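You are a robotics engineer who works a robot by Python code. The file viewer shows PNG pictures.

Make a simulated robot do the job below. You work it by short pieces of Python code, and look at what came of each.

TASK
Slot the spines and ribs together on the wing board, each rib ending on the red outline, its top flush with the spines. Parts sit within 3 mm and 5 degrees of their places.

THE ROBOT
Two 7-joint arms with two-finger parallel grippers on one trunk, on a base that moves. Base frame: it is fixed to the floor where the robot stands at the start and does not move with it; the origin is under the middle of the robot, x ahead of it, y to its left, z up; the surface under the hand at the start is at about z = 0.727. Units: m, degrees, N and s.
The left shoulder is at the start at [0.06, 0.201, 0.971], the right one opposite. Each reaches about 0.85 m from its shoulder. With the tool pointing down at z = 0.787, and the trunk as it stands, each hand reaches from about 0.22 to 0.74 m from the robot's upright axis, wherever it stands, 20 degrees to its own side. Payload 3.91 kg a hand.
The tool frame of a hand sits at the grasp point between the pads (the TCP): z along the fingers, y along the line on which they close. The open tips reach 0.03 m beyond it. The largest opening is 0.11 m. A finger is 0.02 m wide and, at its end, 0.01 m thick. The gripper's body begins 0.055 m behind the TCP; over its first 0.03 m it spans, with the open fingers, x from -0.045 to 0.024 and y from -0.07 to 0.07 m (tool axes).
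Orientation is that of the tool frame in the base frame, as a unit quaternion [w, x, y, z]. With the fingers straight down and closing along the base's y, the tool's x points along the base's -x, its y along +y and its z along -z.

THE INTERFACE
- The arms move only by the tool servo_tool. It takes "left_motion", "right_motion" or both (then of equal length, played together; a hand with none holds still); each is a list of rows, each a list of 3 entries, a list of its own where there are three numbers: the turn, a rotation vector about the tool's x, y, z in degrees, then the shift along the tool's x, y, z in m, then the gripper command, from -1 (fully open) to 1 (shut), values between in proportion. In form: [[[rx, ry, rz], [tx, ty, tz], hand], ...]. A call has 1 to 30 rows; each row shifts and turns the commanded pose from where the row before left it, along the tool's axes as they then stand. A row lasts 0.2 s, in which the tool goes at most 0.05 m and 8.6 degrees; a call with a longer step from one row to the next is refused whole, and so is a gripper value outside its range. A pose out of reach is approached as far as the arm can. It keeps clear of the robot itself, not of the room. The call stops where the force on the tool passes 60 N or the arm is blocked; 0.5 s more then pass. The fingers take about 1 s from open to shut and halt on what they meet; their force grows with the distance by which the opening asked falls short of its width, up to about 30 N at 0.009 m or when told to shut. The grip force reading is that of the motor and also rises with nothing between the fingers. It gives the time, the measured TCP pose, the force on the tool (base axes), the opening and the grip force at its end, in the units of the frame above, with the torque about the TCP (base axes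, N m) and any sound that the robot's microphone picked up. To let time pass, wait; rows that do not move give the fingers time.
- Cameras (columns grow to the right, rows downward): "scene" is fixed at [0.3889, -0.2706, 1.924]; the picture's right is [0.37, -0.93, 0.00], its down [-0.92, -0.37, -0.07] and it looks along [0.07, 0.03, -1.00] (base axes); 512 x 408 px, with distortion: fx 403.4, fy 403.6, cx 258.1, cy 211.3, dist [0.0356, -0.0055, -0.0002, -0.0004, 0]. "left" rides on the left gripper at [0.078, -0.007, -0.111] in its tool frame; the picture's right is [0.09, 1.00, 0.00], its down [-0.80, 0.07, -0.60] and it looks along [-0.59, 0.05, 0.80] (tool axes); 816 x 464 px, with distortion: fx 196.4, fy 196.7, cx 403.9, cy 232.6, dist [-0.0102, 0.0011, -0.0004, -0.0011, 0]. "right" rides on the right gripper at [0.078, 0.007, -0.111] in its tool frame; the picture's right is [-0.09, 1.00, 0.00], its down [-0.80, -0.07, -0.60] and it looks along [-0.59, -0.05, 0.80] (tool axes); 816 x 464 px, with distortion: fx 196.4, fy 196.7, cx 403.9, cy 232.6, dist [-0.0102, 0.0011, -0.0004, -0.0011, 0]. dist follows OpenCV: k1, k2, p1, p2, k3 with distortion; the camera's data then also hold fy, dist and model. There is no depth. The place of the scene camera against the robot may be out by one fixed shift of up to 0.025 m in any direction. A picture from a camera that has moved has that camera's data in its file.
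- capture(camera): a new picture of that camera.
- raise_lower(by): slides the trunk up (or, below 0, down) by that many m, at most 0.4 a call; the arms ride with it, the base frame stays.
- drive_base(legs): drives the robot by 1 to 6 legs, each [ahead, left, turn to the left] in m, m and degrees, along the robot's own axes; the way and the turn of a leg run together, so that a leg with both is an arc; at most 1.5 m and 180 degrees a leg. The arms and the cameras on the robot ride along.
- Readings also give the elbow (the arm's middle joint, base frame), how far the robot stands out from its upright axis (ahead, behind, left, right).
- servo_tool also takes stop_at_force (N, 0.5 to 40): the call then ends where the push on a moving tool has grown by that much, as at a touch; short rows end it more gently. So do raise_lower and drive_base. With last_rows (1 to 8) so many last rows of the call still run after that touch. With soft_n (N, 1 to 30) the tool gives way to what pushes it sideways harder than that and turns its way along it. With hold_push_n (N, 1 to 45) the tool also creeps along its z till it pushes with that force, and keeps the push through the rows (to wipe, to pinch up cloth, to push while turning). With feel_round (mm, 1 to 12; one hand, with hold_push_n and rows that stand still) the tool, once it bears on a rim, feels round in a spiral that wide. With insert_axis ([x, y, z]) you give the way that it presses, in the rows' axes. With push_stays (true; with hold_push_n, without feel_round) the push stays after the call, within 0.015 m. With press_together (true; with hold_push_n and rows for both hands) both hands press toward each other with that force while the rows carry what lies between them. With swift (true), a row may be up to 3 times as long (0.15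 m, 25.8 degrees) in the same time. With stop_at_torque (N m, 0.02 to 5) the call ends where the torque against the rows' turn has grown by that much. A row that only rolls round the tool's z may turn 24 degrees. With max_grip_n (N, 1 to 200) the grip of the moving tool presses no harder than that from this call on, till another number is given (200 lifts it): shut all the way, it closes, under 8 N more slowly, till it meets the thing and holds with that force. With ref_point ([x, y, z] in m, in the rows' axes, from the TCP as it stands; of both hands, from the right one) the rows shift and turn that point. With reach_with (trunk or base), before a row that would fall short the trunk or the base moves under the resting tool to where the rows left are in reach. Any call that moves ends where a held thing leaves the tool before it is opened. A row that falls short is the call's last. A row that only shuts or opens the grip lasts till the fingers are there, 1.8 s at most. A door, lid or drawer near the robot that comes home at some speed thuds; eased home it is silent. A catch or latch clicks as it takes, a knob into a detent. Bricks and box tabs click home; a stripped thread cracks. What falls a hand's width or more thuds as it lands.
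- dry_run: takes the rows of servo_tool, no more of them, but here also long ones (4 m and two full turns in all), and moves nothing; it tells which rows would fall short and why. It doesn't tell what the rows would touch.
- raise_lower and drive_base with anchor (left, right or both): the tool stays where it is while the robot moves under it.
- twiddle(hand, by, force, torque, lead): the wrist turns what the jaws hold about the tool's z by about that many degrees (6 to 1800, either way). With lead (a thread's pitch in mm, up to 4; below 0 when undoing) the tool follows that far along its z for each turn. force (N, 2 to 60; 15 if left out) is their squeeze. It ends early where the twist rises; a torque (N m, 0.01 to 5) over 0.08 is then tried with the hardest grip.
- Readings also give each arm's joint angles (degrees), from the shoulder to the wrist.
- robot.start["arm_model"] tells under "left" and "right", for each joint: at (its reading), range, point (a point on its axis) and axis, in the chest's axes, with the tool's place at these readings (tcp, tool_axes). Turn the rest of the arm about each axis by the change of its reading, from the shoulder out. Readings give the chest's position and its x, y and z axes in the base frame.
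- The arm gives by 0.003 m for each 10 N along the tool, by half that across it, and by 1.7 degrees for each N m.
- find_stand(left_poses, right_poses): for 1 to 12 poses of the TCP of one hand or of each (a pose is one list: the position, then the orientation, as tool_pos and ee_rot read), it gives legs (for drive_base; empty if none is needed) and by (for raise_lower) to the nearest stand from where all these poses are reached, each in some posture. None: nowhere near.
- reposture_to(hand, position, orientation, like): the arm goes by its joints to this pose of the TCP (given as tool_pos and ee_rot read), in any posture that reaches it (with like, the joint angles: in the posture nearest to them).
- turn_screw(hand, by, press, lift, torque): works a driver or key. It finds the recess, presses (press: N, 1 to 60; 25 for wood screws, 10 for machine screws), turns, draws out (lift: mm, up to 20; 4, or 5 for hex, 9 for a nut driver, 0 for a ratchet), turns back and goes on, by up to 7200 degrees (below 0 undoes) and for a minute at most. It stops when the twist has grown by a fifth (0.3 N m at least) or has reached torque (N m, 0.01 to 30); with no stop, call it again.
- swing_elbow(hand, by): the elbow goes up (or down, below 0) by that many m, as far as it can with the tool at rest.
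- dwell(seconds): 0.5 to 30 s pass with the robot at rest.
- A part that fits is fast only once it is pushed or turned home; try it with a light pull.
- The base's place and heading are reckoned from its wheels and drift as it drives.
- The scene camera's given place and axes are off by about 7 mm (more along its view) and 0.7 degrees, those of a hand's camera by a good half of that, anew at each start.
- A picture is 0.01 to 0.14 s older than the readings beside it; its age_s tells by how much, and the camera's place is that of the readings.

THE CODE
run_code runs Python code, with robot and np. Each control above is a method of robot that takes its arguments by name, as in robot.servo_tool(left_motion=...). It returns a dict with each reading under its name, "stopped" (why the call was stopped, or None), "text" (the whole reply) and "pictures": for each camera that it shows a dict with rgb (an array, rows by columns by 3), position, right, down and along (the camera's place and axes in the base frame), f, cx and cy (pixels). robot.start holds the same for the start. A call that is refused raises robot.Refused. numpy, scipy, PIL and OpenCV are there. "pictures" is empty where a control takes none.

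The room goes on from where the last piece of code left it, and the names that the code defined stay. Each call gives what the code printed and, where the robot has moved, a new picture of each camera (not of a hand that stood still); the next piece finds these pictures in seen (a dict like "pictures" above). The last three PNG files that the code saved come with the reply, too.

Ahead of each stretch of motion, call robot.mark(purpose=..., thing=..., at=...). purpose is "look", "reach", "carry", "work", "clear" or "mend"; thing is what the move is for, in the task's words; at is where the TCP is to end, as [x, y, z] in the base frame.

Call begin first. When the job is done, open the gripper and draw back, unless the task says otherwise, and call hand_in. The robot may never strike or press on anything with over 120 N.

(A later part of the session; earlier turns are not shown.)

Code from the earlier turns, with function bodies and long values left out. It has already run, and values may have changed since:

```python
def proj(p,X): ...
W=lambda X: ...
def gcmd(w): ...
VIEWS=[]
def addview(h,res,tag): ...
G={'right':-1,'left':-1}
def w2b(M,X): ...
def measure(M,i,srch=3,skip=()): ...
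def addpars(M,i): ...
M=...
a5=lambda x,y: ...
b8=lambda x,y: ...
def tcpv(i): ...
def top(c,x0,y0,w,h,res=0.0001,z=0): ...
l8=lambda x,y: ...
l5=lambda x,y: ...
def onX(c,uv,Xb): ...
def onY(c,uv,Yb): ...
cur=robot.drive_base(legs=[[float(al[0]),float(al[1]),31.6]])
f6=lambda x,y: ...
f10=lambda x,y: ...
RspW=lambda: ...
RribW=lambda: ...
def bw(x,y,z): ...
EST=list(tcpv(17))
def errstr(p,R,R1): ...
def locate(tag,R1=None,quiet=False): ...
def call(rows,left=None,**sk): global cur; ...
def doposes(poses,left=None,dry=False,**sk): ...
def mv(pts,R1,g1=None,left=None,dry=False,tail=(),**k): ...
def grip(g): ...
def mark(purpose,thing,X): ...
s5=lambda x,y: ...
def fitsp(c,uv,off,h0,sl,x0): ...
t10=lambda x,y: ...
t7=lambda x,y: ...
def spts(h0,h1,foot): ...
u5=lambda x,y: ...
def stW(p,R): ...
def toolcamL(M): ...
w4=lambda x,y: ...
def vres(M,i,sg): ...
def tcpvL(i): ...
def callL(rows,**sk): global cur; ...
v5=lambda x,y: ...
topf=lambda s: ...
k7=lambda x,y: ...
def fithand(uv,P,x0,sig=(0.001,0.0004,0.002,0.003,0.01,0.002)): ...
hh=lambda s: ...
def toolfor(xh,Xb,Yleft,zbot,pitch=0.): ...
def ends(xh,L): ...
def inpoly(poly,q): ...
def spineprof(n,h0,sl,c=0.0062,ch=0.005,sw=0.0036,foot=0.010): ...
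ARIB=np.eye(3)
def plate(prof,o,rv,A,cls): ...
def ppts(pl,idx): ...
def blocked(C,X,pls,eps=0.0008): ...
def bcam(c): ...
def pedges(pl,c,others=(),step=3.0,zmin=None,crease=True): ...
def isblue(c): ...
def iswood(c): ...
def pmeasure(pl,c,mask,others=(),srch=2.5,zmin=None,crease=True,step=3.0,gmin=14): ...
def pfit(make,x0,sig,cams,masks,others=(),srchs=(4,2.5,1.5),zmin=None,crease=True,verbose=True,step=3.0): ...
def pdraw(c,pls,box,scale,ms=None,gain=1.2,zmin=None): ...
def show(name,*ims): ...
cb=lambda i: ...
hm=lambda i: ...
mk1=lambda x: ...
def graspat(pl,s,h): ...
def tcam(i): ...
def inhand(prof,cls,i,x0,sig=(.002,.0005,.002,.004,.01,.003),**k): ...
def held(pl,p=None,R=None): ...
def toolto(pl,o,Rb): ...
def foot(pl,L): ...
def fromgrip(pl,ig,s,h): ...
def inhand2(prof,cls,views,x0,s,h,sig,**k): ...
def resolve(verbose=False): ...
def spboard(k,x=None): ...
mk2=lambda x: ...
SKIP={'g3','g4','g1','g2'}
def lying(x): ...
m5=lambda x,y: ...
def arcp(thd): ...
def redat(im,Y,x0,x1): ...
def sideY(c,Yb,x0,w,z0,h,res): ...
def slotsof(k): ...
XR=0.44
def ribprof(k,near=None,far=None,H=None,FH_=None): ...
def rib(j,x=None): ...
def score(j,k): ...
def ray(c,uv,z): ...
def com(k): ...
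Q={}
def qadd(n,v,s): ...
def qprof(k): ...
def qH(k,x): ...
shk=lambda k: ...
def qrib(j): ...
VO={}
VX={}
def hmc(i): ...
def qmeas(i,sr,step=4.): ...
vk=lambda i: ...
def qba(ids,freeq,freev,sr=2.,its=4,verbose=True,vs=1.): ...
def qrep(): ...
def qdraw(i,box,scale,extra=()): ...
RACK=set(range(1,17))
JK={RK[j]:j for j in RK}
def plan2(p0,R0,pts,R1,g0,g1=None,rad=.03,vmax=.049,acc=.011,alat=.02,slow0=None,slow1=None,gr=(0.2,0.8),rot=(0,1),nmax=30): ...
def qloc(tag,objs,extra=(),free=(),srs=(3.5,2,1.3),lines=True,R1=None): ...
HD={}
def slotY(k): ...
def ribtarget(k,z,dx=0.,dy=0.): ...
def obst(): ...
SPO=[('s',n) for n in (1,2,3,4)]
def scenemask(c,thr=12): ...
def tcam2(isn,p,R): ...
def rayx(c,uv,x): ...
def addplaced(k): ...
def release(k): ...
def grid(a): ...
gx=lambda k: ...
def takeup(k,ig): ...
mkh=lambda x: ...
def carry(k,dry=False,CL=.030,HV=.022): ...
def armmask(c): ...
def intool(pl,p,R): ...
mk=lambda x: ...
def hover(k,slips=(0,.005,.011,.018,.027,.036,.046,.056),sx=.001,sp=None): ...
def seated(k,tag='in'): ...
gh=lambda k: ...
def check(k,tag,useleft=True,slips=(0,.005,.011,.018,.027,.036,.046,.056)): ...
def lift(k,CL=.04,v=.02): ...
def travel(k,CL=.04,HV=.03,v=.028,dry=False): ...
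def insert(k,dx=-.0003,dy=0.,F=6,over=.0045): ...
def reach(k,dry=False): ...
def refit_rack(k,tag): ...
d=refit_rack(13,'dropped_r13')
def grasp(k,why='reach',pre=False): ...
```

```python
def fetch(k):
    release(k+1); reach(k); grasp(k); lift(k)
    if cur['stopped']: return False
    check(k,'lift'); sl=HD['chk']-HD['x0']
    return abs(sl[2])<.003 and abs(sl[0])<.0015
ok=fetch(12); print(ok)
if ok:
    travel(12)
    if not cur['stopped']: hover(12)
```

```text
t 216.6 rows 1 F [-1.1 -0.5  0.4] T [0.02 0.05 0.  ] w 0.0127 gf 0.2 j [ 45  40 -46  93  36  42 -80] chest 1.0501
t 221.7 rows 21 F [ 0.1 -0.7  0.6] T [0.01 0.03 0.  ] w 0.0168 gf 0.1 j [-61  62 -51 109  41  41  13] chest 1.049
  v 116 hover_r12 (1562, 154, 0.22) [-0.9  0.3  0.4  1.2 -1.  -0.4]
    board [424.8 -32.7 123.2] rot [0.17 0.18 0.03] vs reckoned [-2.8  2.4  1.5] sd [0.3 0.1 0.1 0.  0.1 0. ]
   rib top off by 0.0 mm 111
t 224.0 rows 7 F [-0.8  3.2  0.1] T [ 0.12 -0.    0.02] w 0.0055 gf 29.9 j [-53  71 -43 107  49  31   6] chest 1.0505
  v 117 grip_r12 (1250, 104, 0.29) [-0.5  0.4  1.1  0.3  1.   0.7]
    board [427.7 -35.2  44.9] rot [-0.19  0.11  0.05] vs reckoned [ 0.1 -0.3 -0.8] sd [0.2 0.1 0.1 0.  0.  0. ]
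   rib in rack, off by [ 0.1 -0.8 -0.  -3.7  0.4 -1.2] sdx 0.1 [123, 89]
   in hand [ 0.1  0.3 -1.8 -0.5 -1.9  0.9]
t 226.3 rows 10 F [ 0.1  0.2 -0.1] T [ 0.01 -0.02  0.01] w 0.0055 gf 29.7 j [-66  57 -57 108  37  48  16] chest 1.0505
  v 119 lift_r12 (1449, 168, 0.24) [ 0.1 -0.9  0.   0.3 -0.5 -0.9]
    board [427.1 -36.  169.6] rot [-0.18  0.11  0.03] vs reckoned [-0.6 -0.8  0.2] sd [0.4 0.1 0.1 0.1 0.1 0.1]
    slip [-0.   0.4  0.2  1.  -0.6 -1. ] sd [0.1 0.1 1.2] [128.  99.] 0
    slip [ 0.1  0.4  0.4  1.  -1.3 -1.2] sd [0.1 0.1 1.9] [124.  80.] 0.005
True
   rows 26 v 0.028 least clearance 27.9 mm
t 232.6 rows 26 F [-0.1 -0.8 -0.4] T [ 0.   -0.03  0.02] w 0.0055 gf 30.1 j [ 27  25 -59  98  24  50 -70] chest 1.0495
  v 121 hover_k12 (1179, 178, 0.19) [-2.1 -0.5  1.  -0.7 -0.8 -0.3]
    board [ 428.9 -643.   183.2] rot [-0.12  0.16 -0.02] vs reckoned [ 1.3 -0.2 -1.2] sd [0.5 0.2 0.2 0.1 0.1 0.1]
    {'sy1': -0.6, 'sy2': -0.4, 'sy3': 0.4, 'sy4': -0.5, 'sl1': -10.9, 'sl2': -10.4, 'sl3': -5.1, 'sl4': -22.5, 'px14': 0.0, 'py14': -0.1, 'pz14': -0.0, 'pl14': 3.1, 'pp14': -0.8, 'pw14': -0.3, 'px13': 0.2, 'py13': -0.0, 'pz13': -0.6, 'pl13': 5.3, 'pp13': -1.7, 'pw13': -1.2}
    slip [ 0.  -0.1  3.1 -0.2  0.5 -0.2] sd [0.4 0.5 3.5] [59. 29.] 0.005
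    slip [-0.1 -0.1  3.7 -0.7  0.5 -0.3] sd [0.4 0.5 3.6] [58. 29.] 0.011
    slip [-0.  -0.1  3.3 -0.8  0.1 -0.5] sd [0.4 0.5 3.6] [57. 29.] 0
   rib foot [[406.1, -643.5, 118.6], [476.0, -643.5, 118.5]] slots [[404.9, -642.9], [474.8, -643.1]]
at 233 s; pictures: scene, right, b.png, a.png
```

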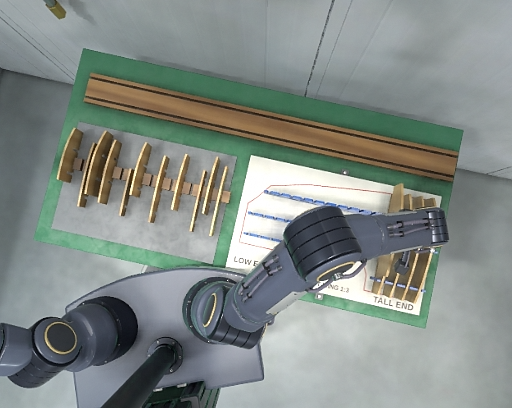

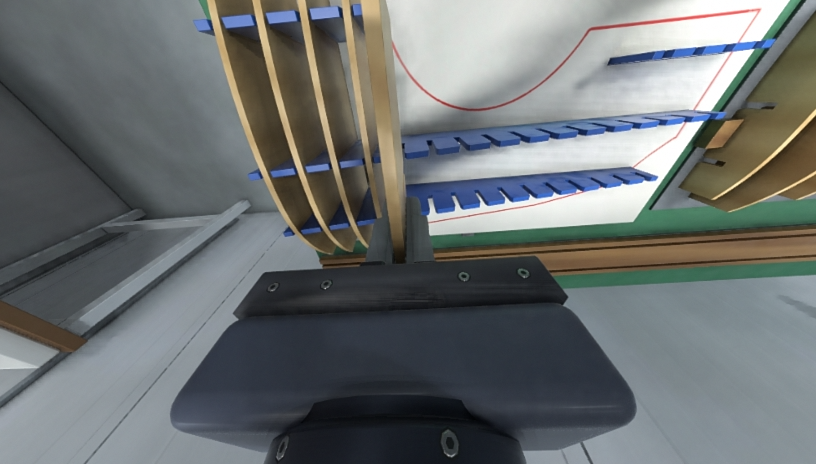

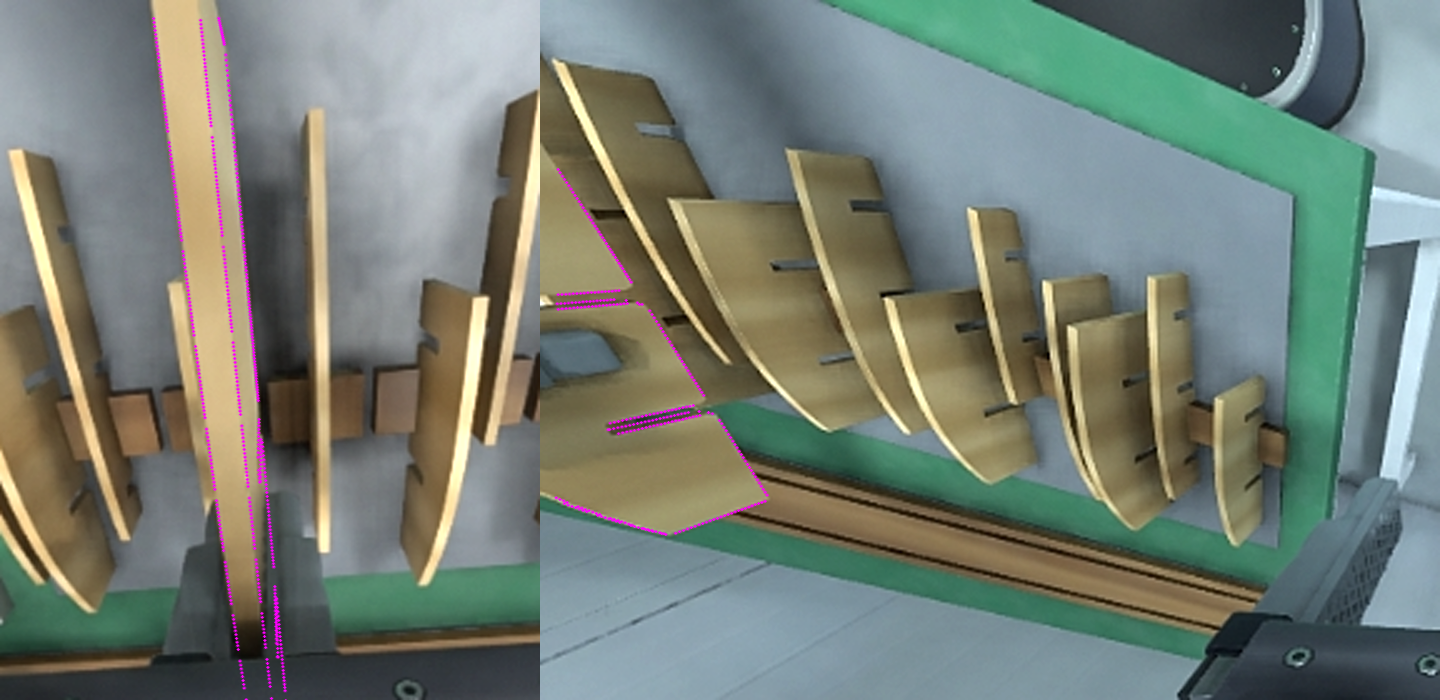

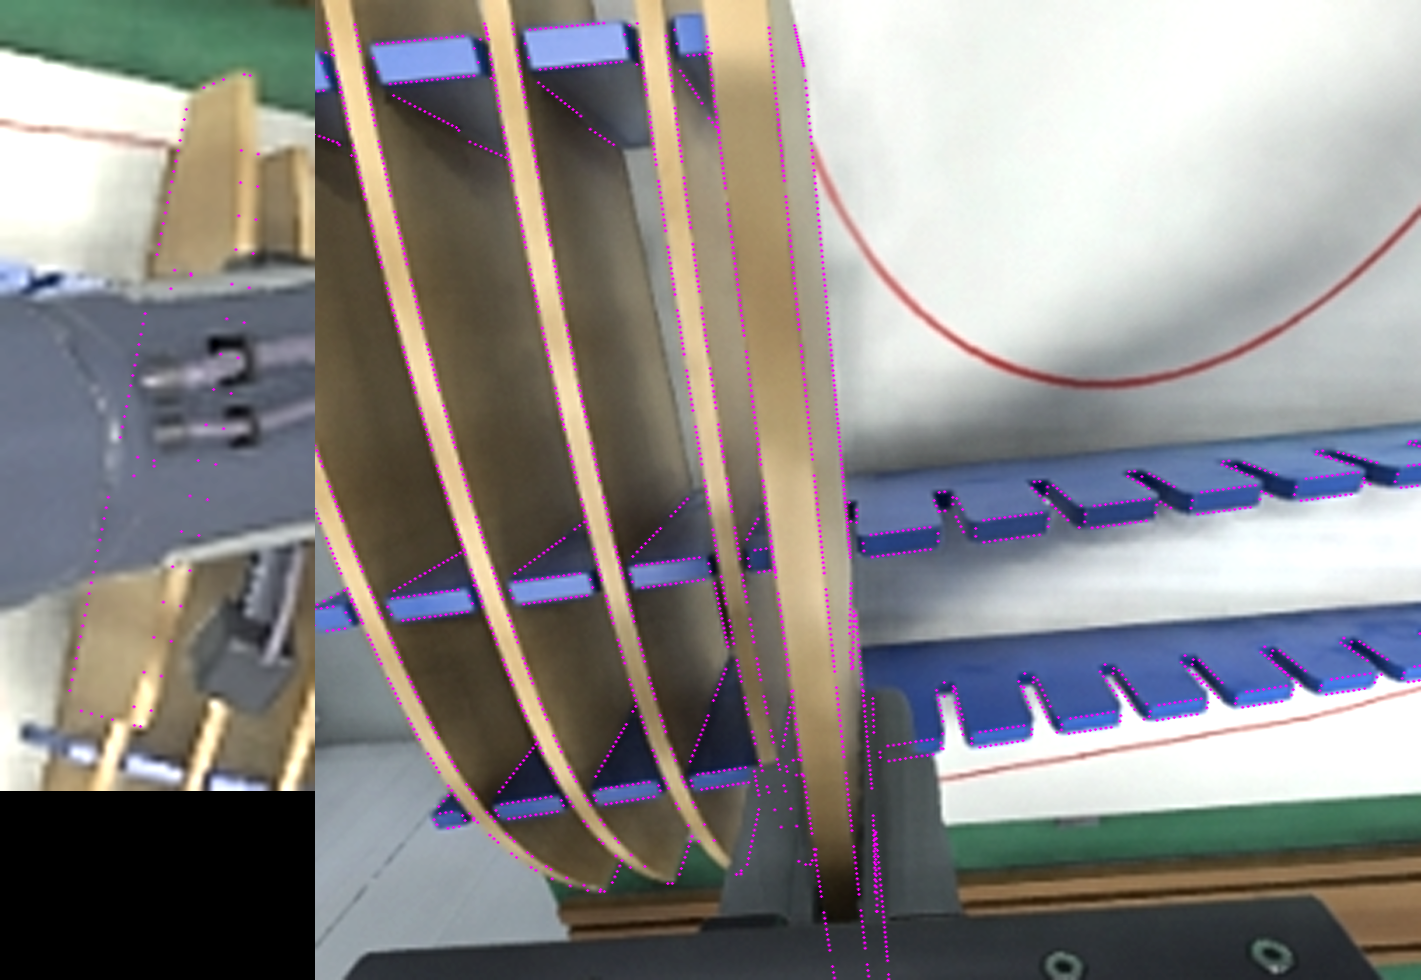

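```python
def put(k):
    lean=np.mean([Q['sl1'],Q['sl2']]) if k>1 else Q['sl2']
    insert(k,dx=float(np.clip(lean*qH(k,.405)/2*.7,-.0005,.0005)),over=.0075); i=seated(k)
    sl=w2b(M,EST[0])[2]-(w2b(M,tcpv(HD['ig'])[0])[2]-Q['rkZ']); print('true slide %.1f mm'%(sl*1e3))
    z=held(HD['pl'])['o'][2]; return -.006<z<.001 and (bool(cur['stopped']) or W(cur['right_contact_force'])[2]>2.5)
print(put(12))
```

```text
t 238.2 rows 13 F [-0.   0.3 -0.6] T [-0.02  0.06 -0.01] w 0.0055 gf 30.4 j [ 42  40 -44  98  38  36 -81] chest 1.0494
    ["stopped in row 13 (right hand): the force on the tool changed by as much as was asked; the commanded pose now lies on the row's line, as far along as "]
  v 123 in_k12 (1384, 108, 0.29) [-1.  -1.1 -0.   0.2 -1.2  0.2]
    board [ 427.4 -642.9   61.9] rot [-0.03 -0.13 -0.  ] vs reckoned [ 0.  -0.2  4.7] sd [0.2 0.1 0.1 0.  0.  0. ]
   rib foot [[404.8, -643.2, -2.9], [474.8, -643.2, -2.6]]
true slide 0.3 mm
True
at 238 s; pictures: scene, right, a.png
```

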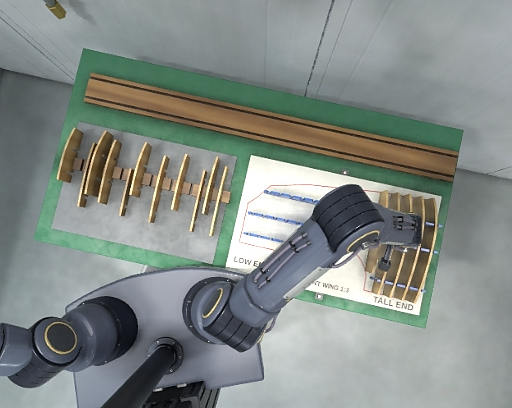

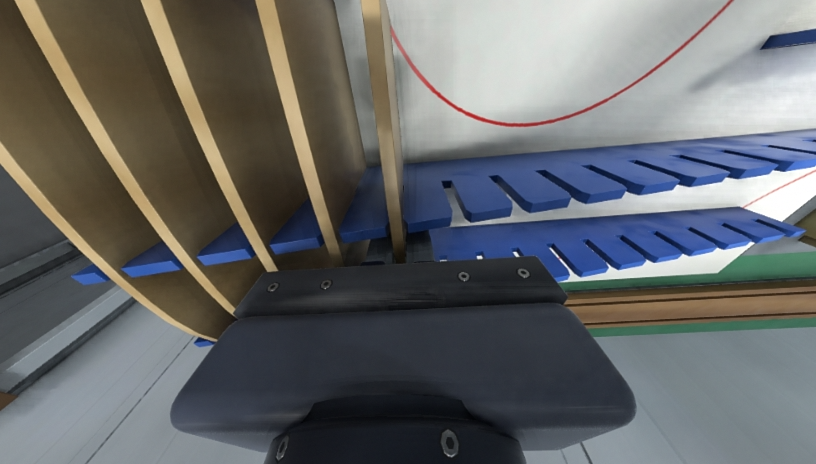

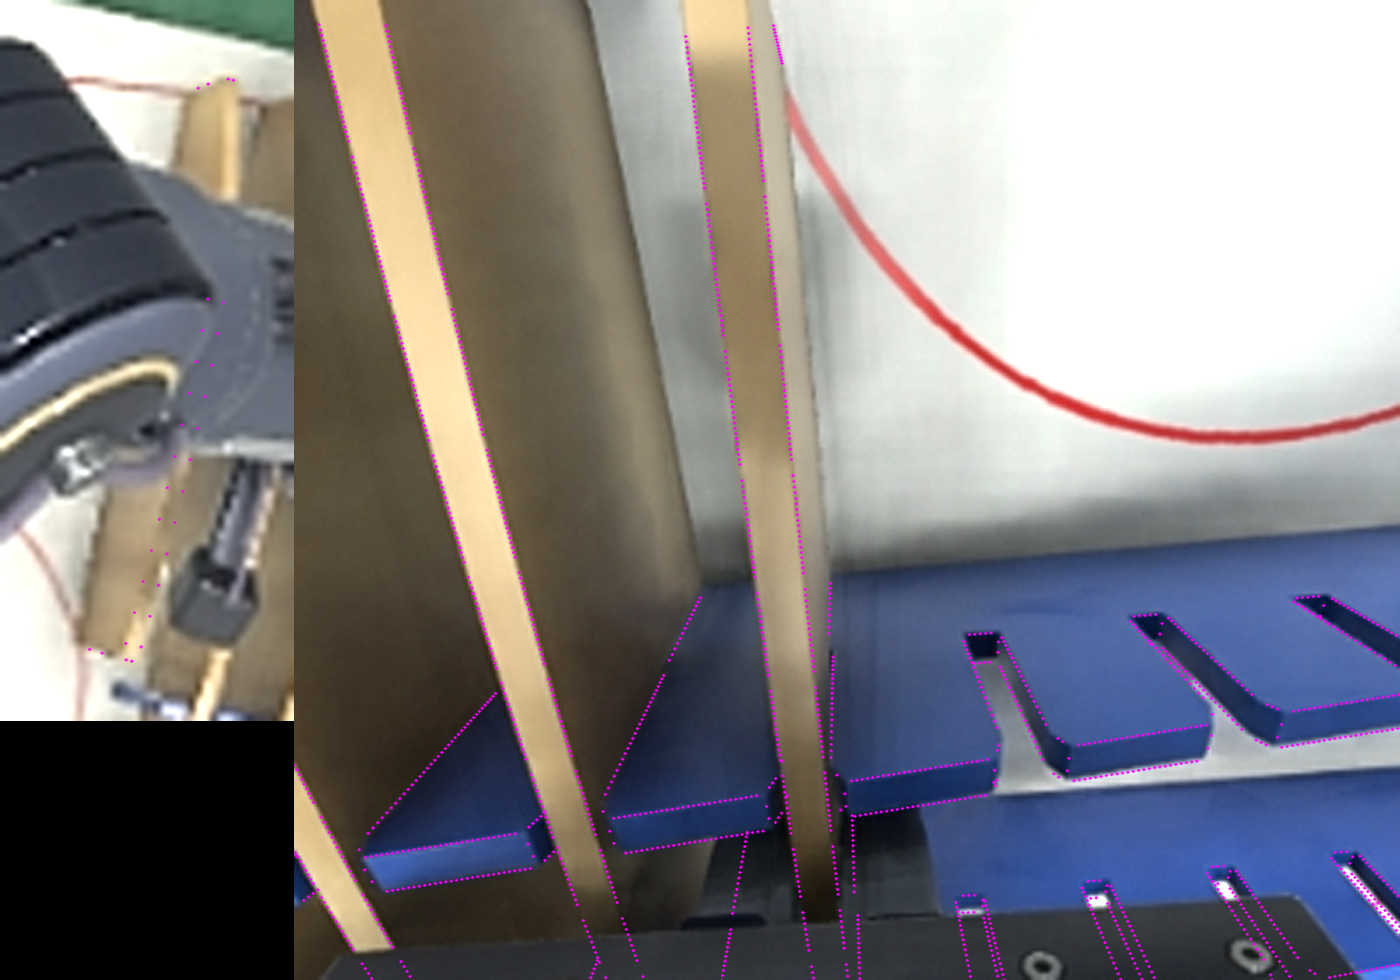

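```python
gx=lambda k:float(np.clip(com(k)[0],.425,.453))
def go(k):
    ok=fetch(k); print('lift ok',ok)
    if ok:
        travel(k)
        if not cur['stopped']: hover(k)
go(11)
```

```text
t 239.1 rows 1 F [-0.6 -0.4 -0.6] T [-0.04  0.02  0.03] w 0.0125 gf 0.1 j [ 42  39 -45  98  38  36 -81] chest 1.0494
t 245.2 rows 25 F [-0.4  0.3 -0.5] T [0.01 0.01 0.02] w 0.0167 gf 0.1 j [-58  83 -50  61  40  64  41] chest 1.0489
  v 125 hover_r11 (965, 35, 0.18) [ 0.4 -0.2  0.3  2.8  0.  -0.1]
    board [444.2 177.8 120.1] rot [ 0.2   0.3  -0.05] vs reckoned [-1.4  2.1  3.4] sd [0.5 0.3 0.2 0.1 0.1 0.1]
   rib top off by 0.0 mm 86
t 247.5 rows 7 F [-0.8  2.8 -0.5] T [ 0.09  0.03 -0.06] w 0.0058 gf 30.0 j [-56  91 -48  59  42  58  39] chest 1.05
  v 126 grip_r11 (936, 0, 0.26) [ 1.5 -0.6  0.1  1.1 -0.9 -0.6]
    board [446.3 175.4  40.8] rot [-0.11 -0.15  0.28] vs reckoned [ 0.8 -0.3  0. ] sd [0.4 0.2 0.2 0.  0.1 0. ]
   rib in rack, off by [ 0.  -0.8 -0.4 -3.2 -0.6  1.9] sdx 0.1 [89, 39]
   in hand [ 0.8  0.3 -1.  -1.5  2.6  6. ]
t 249.8 rows 10 F [-0.2 -0.1 -0.4] T [0.01 0.04 0.01] w 0.0057 gf 29.9 j [-60  79 -52  61  38  69  41] chest 1.0504
  v 128 lift_r11 (807, 57, 0.16) [ 0.3 -1.6 -0.2  1.7  0.2  0.7]
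    board [444.9 175.1 165.3] rot [-0.27 -0.22  0.37] vs reckoned [-1.4 -0.3  0.1] sd [0.5 0.3 0.2 0.1 0.2 0.1]
    slip [-0.1  0.3  0.4 -0.8 -1.6 -0.2] sd [0.1 0.1 1.6] [88. 87.] 0
    slip [-0.1  0.2  0.6 -0.9 -4.1  0. ] sd [0.1 0.1 1.8] [94. 66.] 0.005
lift ok True
   rows 30 v 0.030 least clearance 28.5 mm
t 256.8 rows 30 F [ 0.4  0.2 -0.2] T [ 0.01 -0.03 -0.01] w 0.0057 gf 30.2 j [ 22  26 -60 101  24  47 -66] chest 1.0508
  v 130 hover_k11 (1278, 129, 0.19) [-0.3 -0.8  0.5  0.7 -1.7 -0.3]
    board [ 444.9 -613.5  172.5] rot [-0.07 -0.24 -0.19] vs reckoned [-1.5 -2.8 -3. ] sd [0.5 0.2 0.2 0.1 0.1 0.1]
    {'sy1': -0.3, 'sy2': -0.3, 'sy3': 0.2, 'sy4': 0.0, 'sl1': -8.1, 'sl2': -9.5, 'sl3': -8.9, 'sl4': 0.0, 'px13': 0.1, 'py13': -0.1, 'pz13': -0.3, 'pl13': 4.5, 'pp13': -2.1, 'pw13': -1.0, 'px12': -0.0, 'py12': -0.3, 'pz12': -0.8, 'pl12': 7.5, 'pp12': -1.8, 'pw12': 0.1}
    slip [ 0.7 -0.2  4.8 -1.6 -1.8 -3.4] sd [0.1 0.6 3.4] [42. 20.] 0
    slip [ 0.7 -0.2  5.  -1.7 -1.8 -3.3] sd [0.1 0.6 3.4] [42. 19.] 0.005
    slip [ 0.4 -0.2  4.7 -4.  -0.1 -0.3] sd [0.2 0.7 3.5] [36. 21.] 0.011
   rib foot [[402.9, -614.0, 110.1], [472.8, -613.9, 110.4]] slots [[404.9, -610.8], [474.8, -610.9]]
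at 257 s; pictures: scene, right, b.png, a.png
```

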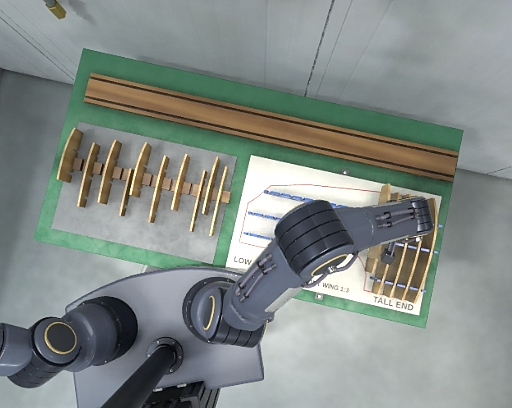

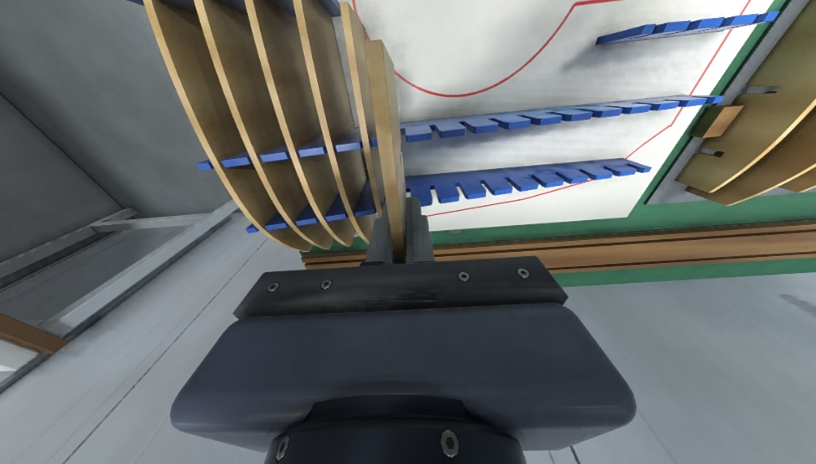

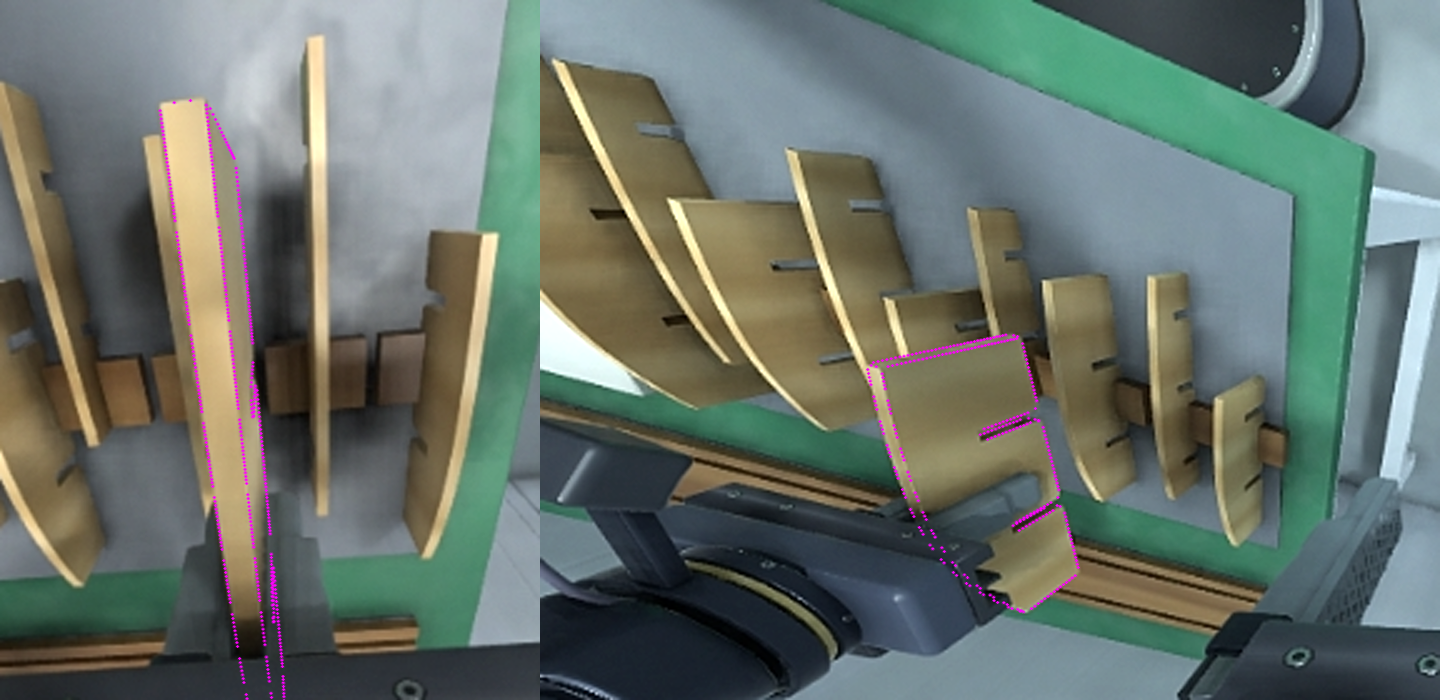

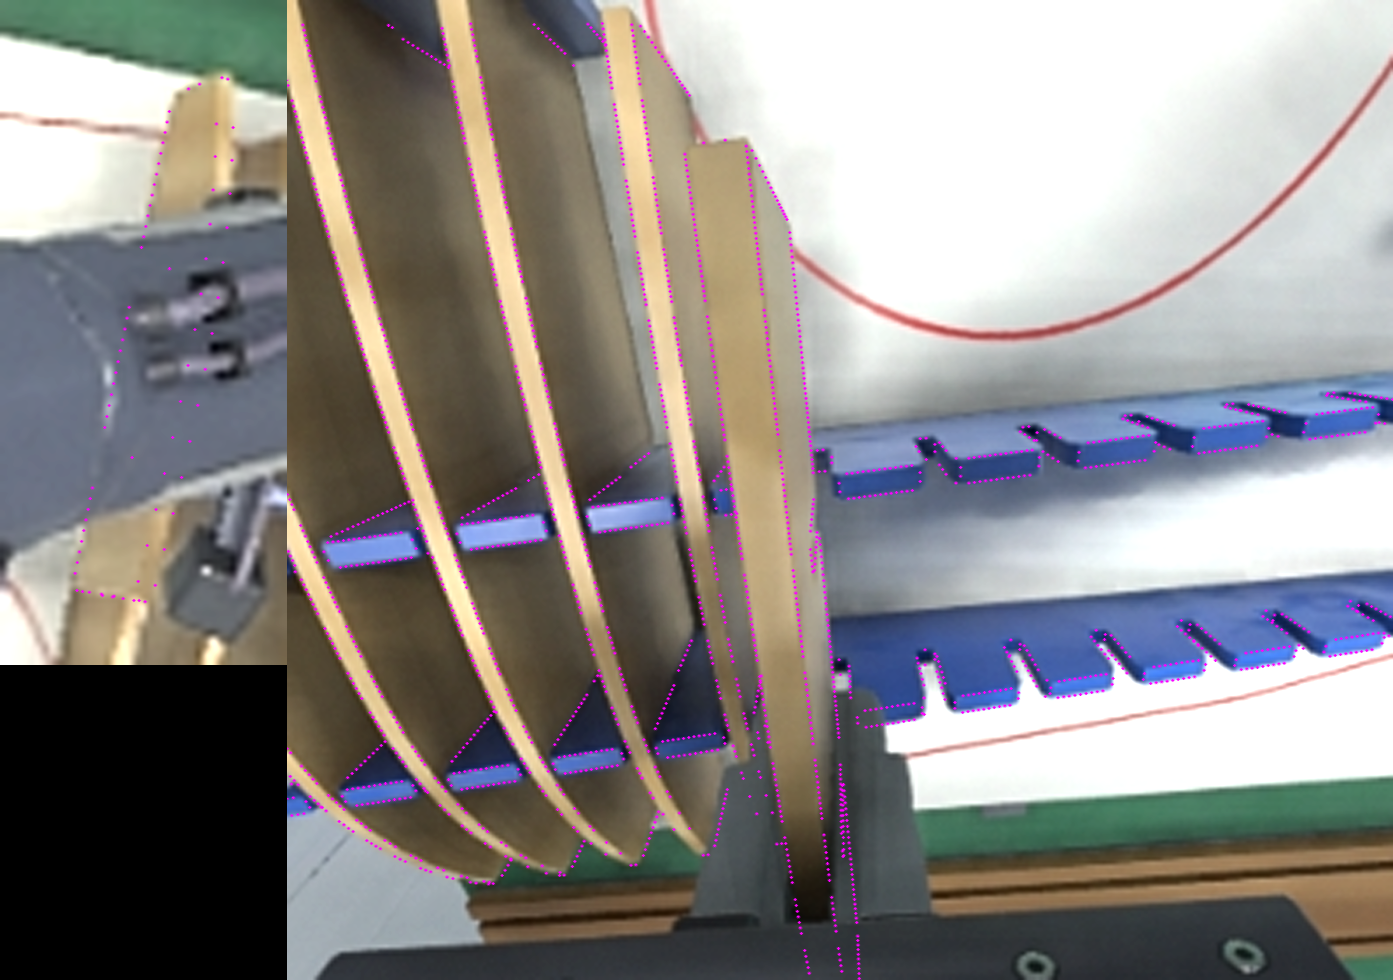

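```python
def slipfit(i,k,starts=(0,.005,.011,.018,.027,.036,.046)):
    e=com(k)[0]-gx(k); res=[]
    for sl in starts:
      for pr in ((0,210) if sl>.004 and abs(e)>.004 else (0,)):
        x,s_,ms=pfit(mkh,HD['x0']+[0,0,sl,0,sl*e*pr,0],[.0003,.0003,.006,.003,.002+abs(e)*max(sl,.002)*120,.003],[tcam(i)],[hmc(i)],[],srchs=(2.5,1.5,1.2),verbose=False)
        m=ms[0]; sc=float(np.exp(-.5*(((proj(tcam(i),ppts(mkh(x),m[0]))-m[1])*m[2]).sum(1)/.3)**2).sum()) if len(m[0]) else 0
        res.append((sc,x,s_))
    res.sort(key=lambda r:-r[0]); return res[0]
def lastview(tag,h='right'): return max(n for n,v in enumerate(VIEWS) if v['tag']==tag and v['h']==h)
def decide(k):
    i=HD['hv'][0]; il=lastview('lift_r%d'%k) if any(v['tag']=='lift_r%d'%k for v in VIEWS) else HD['ig']
    a=slipfit(il,k,(0,)); b=slipfit(i,k); d=b[1]-a[1]
    print('   hand camera: lift',((a[1]-HD['x0'])*1e3).round(1),round(a[0]),'hover',((b[1]-HD['x0'])*1e3).round(1),round(b[0]),'sd',(b[2]*1e3).round(1)[[0,2,4]])
    x=HD['x0'].copy()
    if abs(d[2])>.0022 or abs(d[0])>.0006: x[[0,2,4]]+=d[[0,2,4]]; print('   SLID',(d*1e3).round(1))
    x[[1,3,5]]=(a[1]+b[1]+HD['x0'])[[1,3,5]]/3
    HD['x']=x; HD['pl']=mkh(x); q=held(HD['pl'])
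    print('   rib foot',[((q['o']+q['R']@[x_-XR,0,0])*1e3).round(1).tolist() for x_,_ in slotY(k)])
    show('b.png',pdraw(tcam(il),[mkh(HD['x0'])],(350,0,440,270),4),pdraw(tcam(i),[HD['pl']],(350,0,440,270),4))
    return abs(d[2])<=.0022 and abs(d[0])<=.0006
def put(k):
    lean=np.mean([Q['sl1'],Q['sl2']]) if k>1 else Q['sl2']
    insert(k,dx=float(np.clip(lean*qH(k,.405)/2*.7,-.0005,.0005)),over=.005); i=seated(k)
    sl=w2b(M,EST[0])[2]-(w2b(M,tcpv(HD['ig'])[0])[2]-Q['rkZ']); print('true slide %.1f mm'%(sl*1e3))
    z=held(HD['pl'])['o'][2]; return -.004<z<.0015 and (bool(cur['stopped']) or W(cur['right_contact_force'])[2]>2.5)
if decide(11): print(put(11))
```

```text
hand camera: lift [ 0.4 -0.   3.  -2.7 -0.7  0.6] 110 hover [ 0.6 -0.2  4.2 -0.1 -0.2 -2.6] 40 sd [0.1 0.7 2. ]
   rib foot [[403.5, -613.8, 115.0], [473.4, -614.0, 115.1]]
t 262.3 rows 13 F [-0.3  0.6  0.6] T [ 0.01 -0.02 -0.04] w 0.0057 gf 30.0 j [ 37  40 -44 101  38  34 -77] chest 1.0508
    ["stopped in row 13 (right hand): the force on the tool changed by as much as was asked; the commanded pose now lies on the row's line, as far along as "]
  v 132 in_k11 (1382, 106, 0.37) [-5.5 -2.9  0.5 -0.8 -1.5 -0.1]
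    board [ 446.2 -609.9   57.9] rot [ 0.26 -0.22 -0.15] vs reckoned [0.1 0.6 5.5] sd [0.2 0.1 0.1 0.  0.  0. ]
   rib foot [[404.8, -609.8, 0.4], [474.7, -610.0, 0.5]]
true slide 0.5 mm
True
at 262 s; pictures: scene, right, b.png, a.png
```

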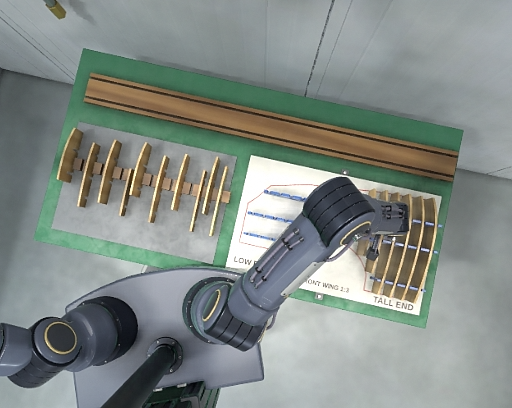

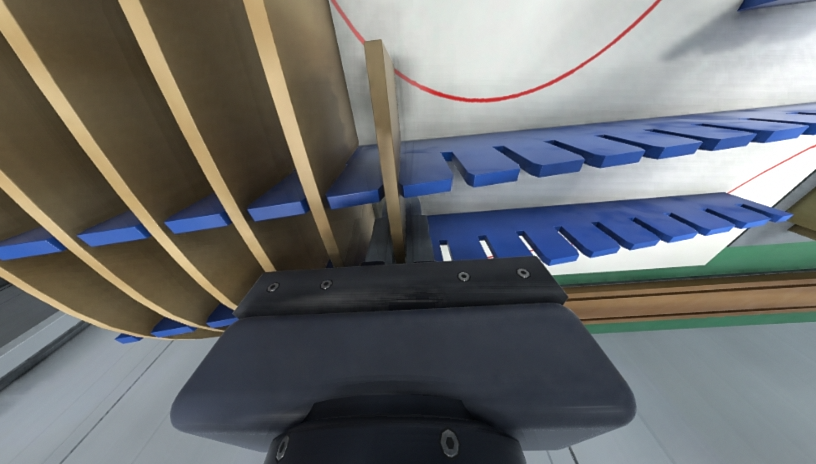

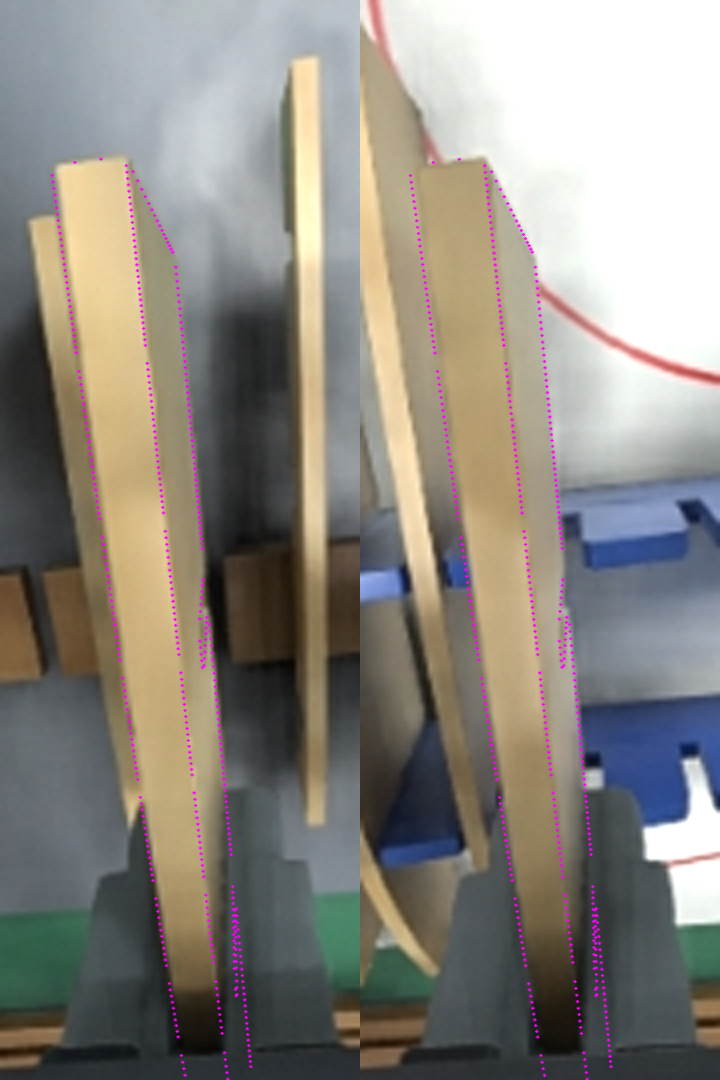

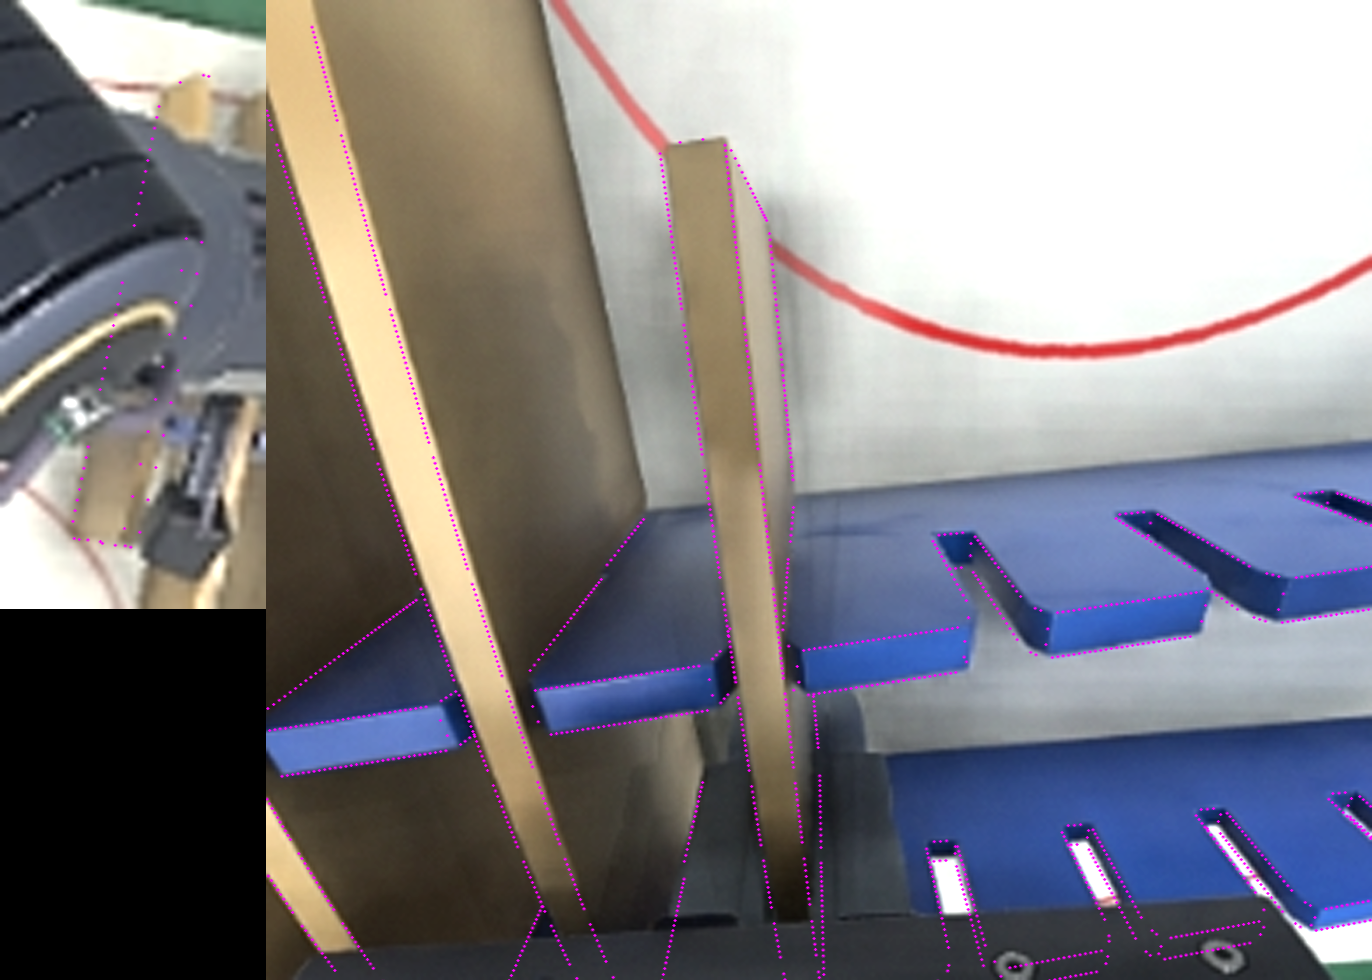

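```python
def cycle(k):
    ok=fetch(k); print('lift ok',ok)
    if not ok: return False
    travel(k)
    if cur['stopped']: return False
    hover(k,slips=(0,.008,.02,.035))
    if not decide(k): return False
    r=put(k); print('seated',r); return r
cycle(10)
```

```text
t 263.1 rows 1 F [-0.5  0.4  0.3] T [0.03 0.   0.01] w 0.0124 gf 0.1 j [ 37  40 -44 101  38  34 -76] chest 1.0509
t 267.5 rows 17 F [ 0.1  0.3 -0.1] T [ 0.01 -0.01  0.  ] w 0.0166 gf 0.1 j [-47  53 -52 120  40  31  -7] chest 1.0491
  v 134 hover_r10 (1537, 165, 0.26) [-3.6 -0.4  1.   0.4 -1.5 -0.9]
    board [ 451.2 -153.5  111.2] rot [-0.09 -0.04  0.28] vs reckoned [-1.8  1.7  0. ] sd [0.3 0.1 0.1 0.  0.1 0. ]
   rib top off by -0.1 mm 87
t 269.8 rows 7 F [-0.2  1.4 -0.7] T [ 0.03 -0.01  0.  ] w 0.0057 gf 29.9 j [-33  60 -39 118  48  18 -14] chest 1.0487
  v 135 grip_r10 (1264, 133, 0.29) [-2.  -1.4  0.1  0.3 -1.6  0.7]
    board [ 453.6 -155.9   35.1] rot [ 0.27  0.16 -0.21] vs reckoned [ 0.4 -0.7 -0. ] sd [0.2 0.1 0.1 0.  0.  0. ]
   rib in rack, off by [ 0.1 -0.6 -0.3  4.2 -0.9 -5.5] sdx 0.1 [80, 45]
   in hand [ 0.5  0.7 -1.   5.7 -2.8 -3.7]
t 272.1 rows 9 F [ 0.5 -0.6 -0.6] T [-0.01 -0.01  0.03] w 0.0056 gf 30.2 j [-52  49 -59 120  36  37  -4] chest 1.0486
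  v 137 lift_r10 (1614, 176, 0.31) [-1.9 -0.9  0.7  0.  -2.  -1.7]
    board [ 452.7 -154.9  145.1] rot [ 0.26  0.1  -0.23] vs reckoned [-0.8  0.9  0.4] sd [0.3 0.1 0.1 0.  0.1 0. ]
    slip [-0.1  0.2  0.9  0.8 -3.7  0.1] sd [0.1 0.2 2.2] [81. 10.] 0
    slip [-0.   0.2  2.5 -0.3 -0.9 -0.8] sd [0.1 0.4 2.3] [84.  4.] 0.011
lift ok True
   rows 19 v 0.028 least clearance 28.0 mm
t 276.8 rows 19 F [ 0.6 -0.5  1. ] T [ 0.02  0.01 -0.01] w 0.0056 gf 30.3 j [ 15  26 -61 105  24  44 -62] chest 1.0488
  v 139 hover_k10 (1357, 128, 0.27) [-1.2 -2.2 -0.  -0.2 -0.4 -1.6]
    board [ 454.8 -578.   166.1] rot [-0.17  0.06 -0.18] vs reckoned [1.3 0.5 1.4] sd [0.5 0.2 0.2 0.1 0.1 0.1]
    {'sy1': 0.5, 'sy2': 0.4, 'sy3': 0.3, 'sy4': 0.0, 'sl1': -5.3, 'sl2': -6.9, 'sl3': -10.4, 'sl4': 0.0, 'px12': -0.0, 'py12': -0.0, 'pz12': 0.2, 'pl12': 0.0, 'pp12': -0.5, 'pw12': -0.2, 'px11': -0.1, 'py11': 0.2, 'pz11': -0.8, 'pl11': -0.7, 'pp11': -2.4, 'pw11': -1.7}
    slip [0.3 0.1 2.2 0.4 8.5 0.9] sd [0.1 0.7 2.9] [38. 15.] 0.008
    slip [0.3 0.1 2.  0.5 8.4 0.8] sd [0.1 0.7 2.9] [37. 15.] 0
    slip [ 0.6 -0.   2.8  0.3  3.1  1. ] sd [0.1 0.7 2.9] [35. 14.] 0.02
   rib foot [[405.5, -578.2, 112.5], [475.5, -578.5, 112.0]] slots [[404.9, -578.1], [474.8, -578.1]]
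   hand camera: lift [-0.   0.2  2.4 -0.1 -0.6 -1.3] 84 hover [ 0.   0.1  1.6 -0.2 -0.2  0.8] 40 sd [0.1 0.7 2.2]
   rib foot [[406.3, -578.2, 114.3], [476.3, -578.4, 114.4]]
t 282.3 rows 13 F [ 0.1  0.3 -0.1] T [-0.03 -0.01  0.  ] w 0.0056 gf 30.4 j [ 33  40 -44 105  38  30 -74] chest 1.0484
    ["stopped in row 13 (right hand): the force on the tool changed by as much as was asked; the commanded pose now lies on the row's line, as far along as "]
  v 141 in_k10 (1504, 97, 0.44) [-0.4 -0.7 -0.3 -0.4  0.5 -0. ]
    board [ 453.6 -578.1   52.2] rot [-0.13  0.22  0.36] vs reckoned [ 0.3 -0.2  5.4] sd [0.2 0.1 0.1 0.  0.  0. ]
   rib foot [[405.0, -578.7, 0.5], [474.9, -578.2, 0.4]]
true slide 0.4 mm
seated True
at 282 s; pictures: scene, right, b.png, a.png
```

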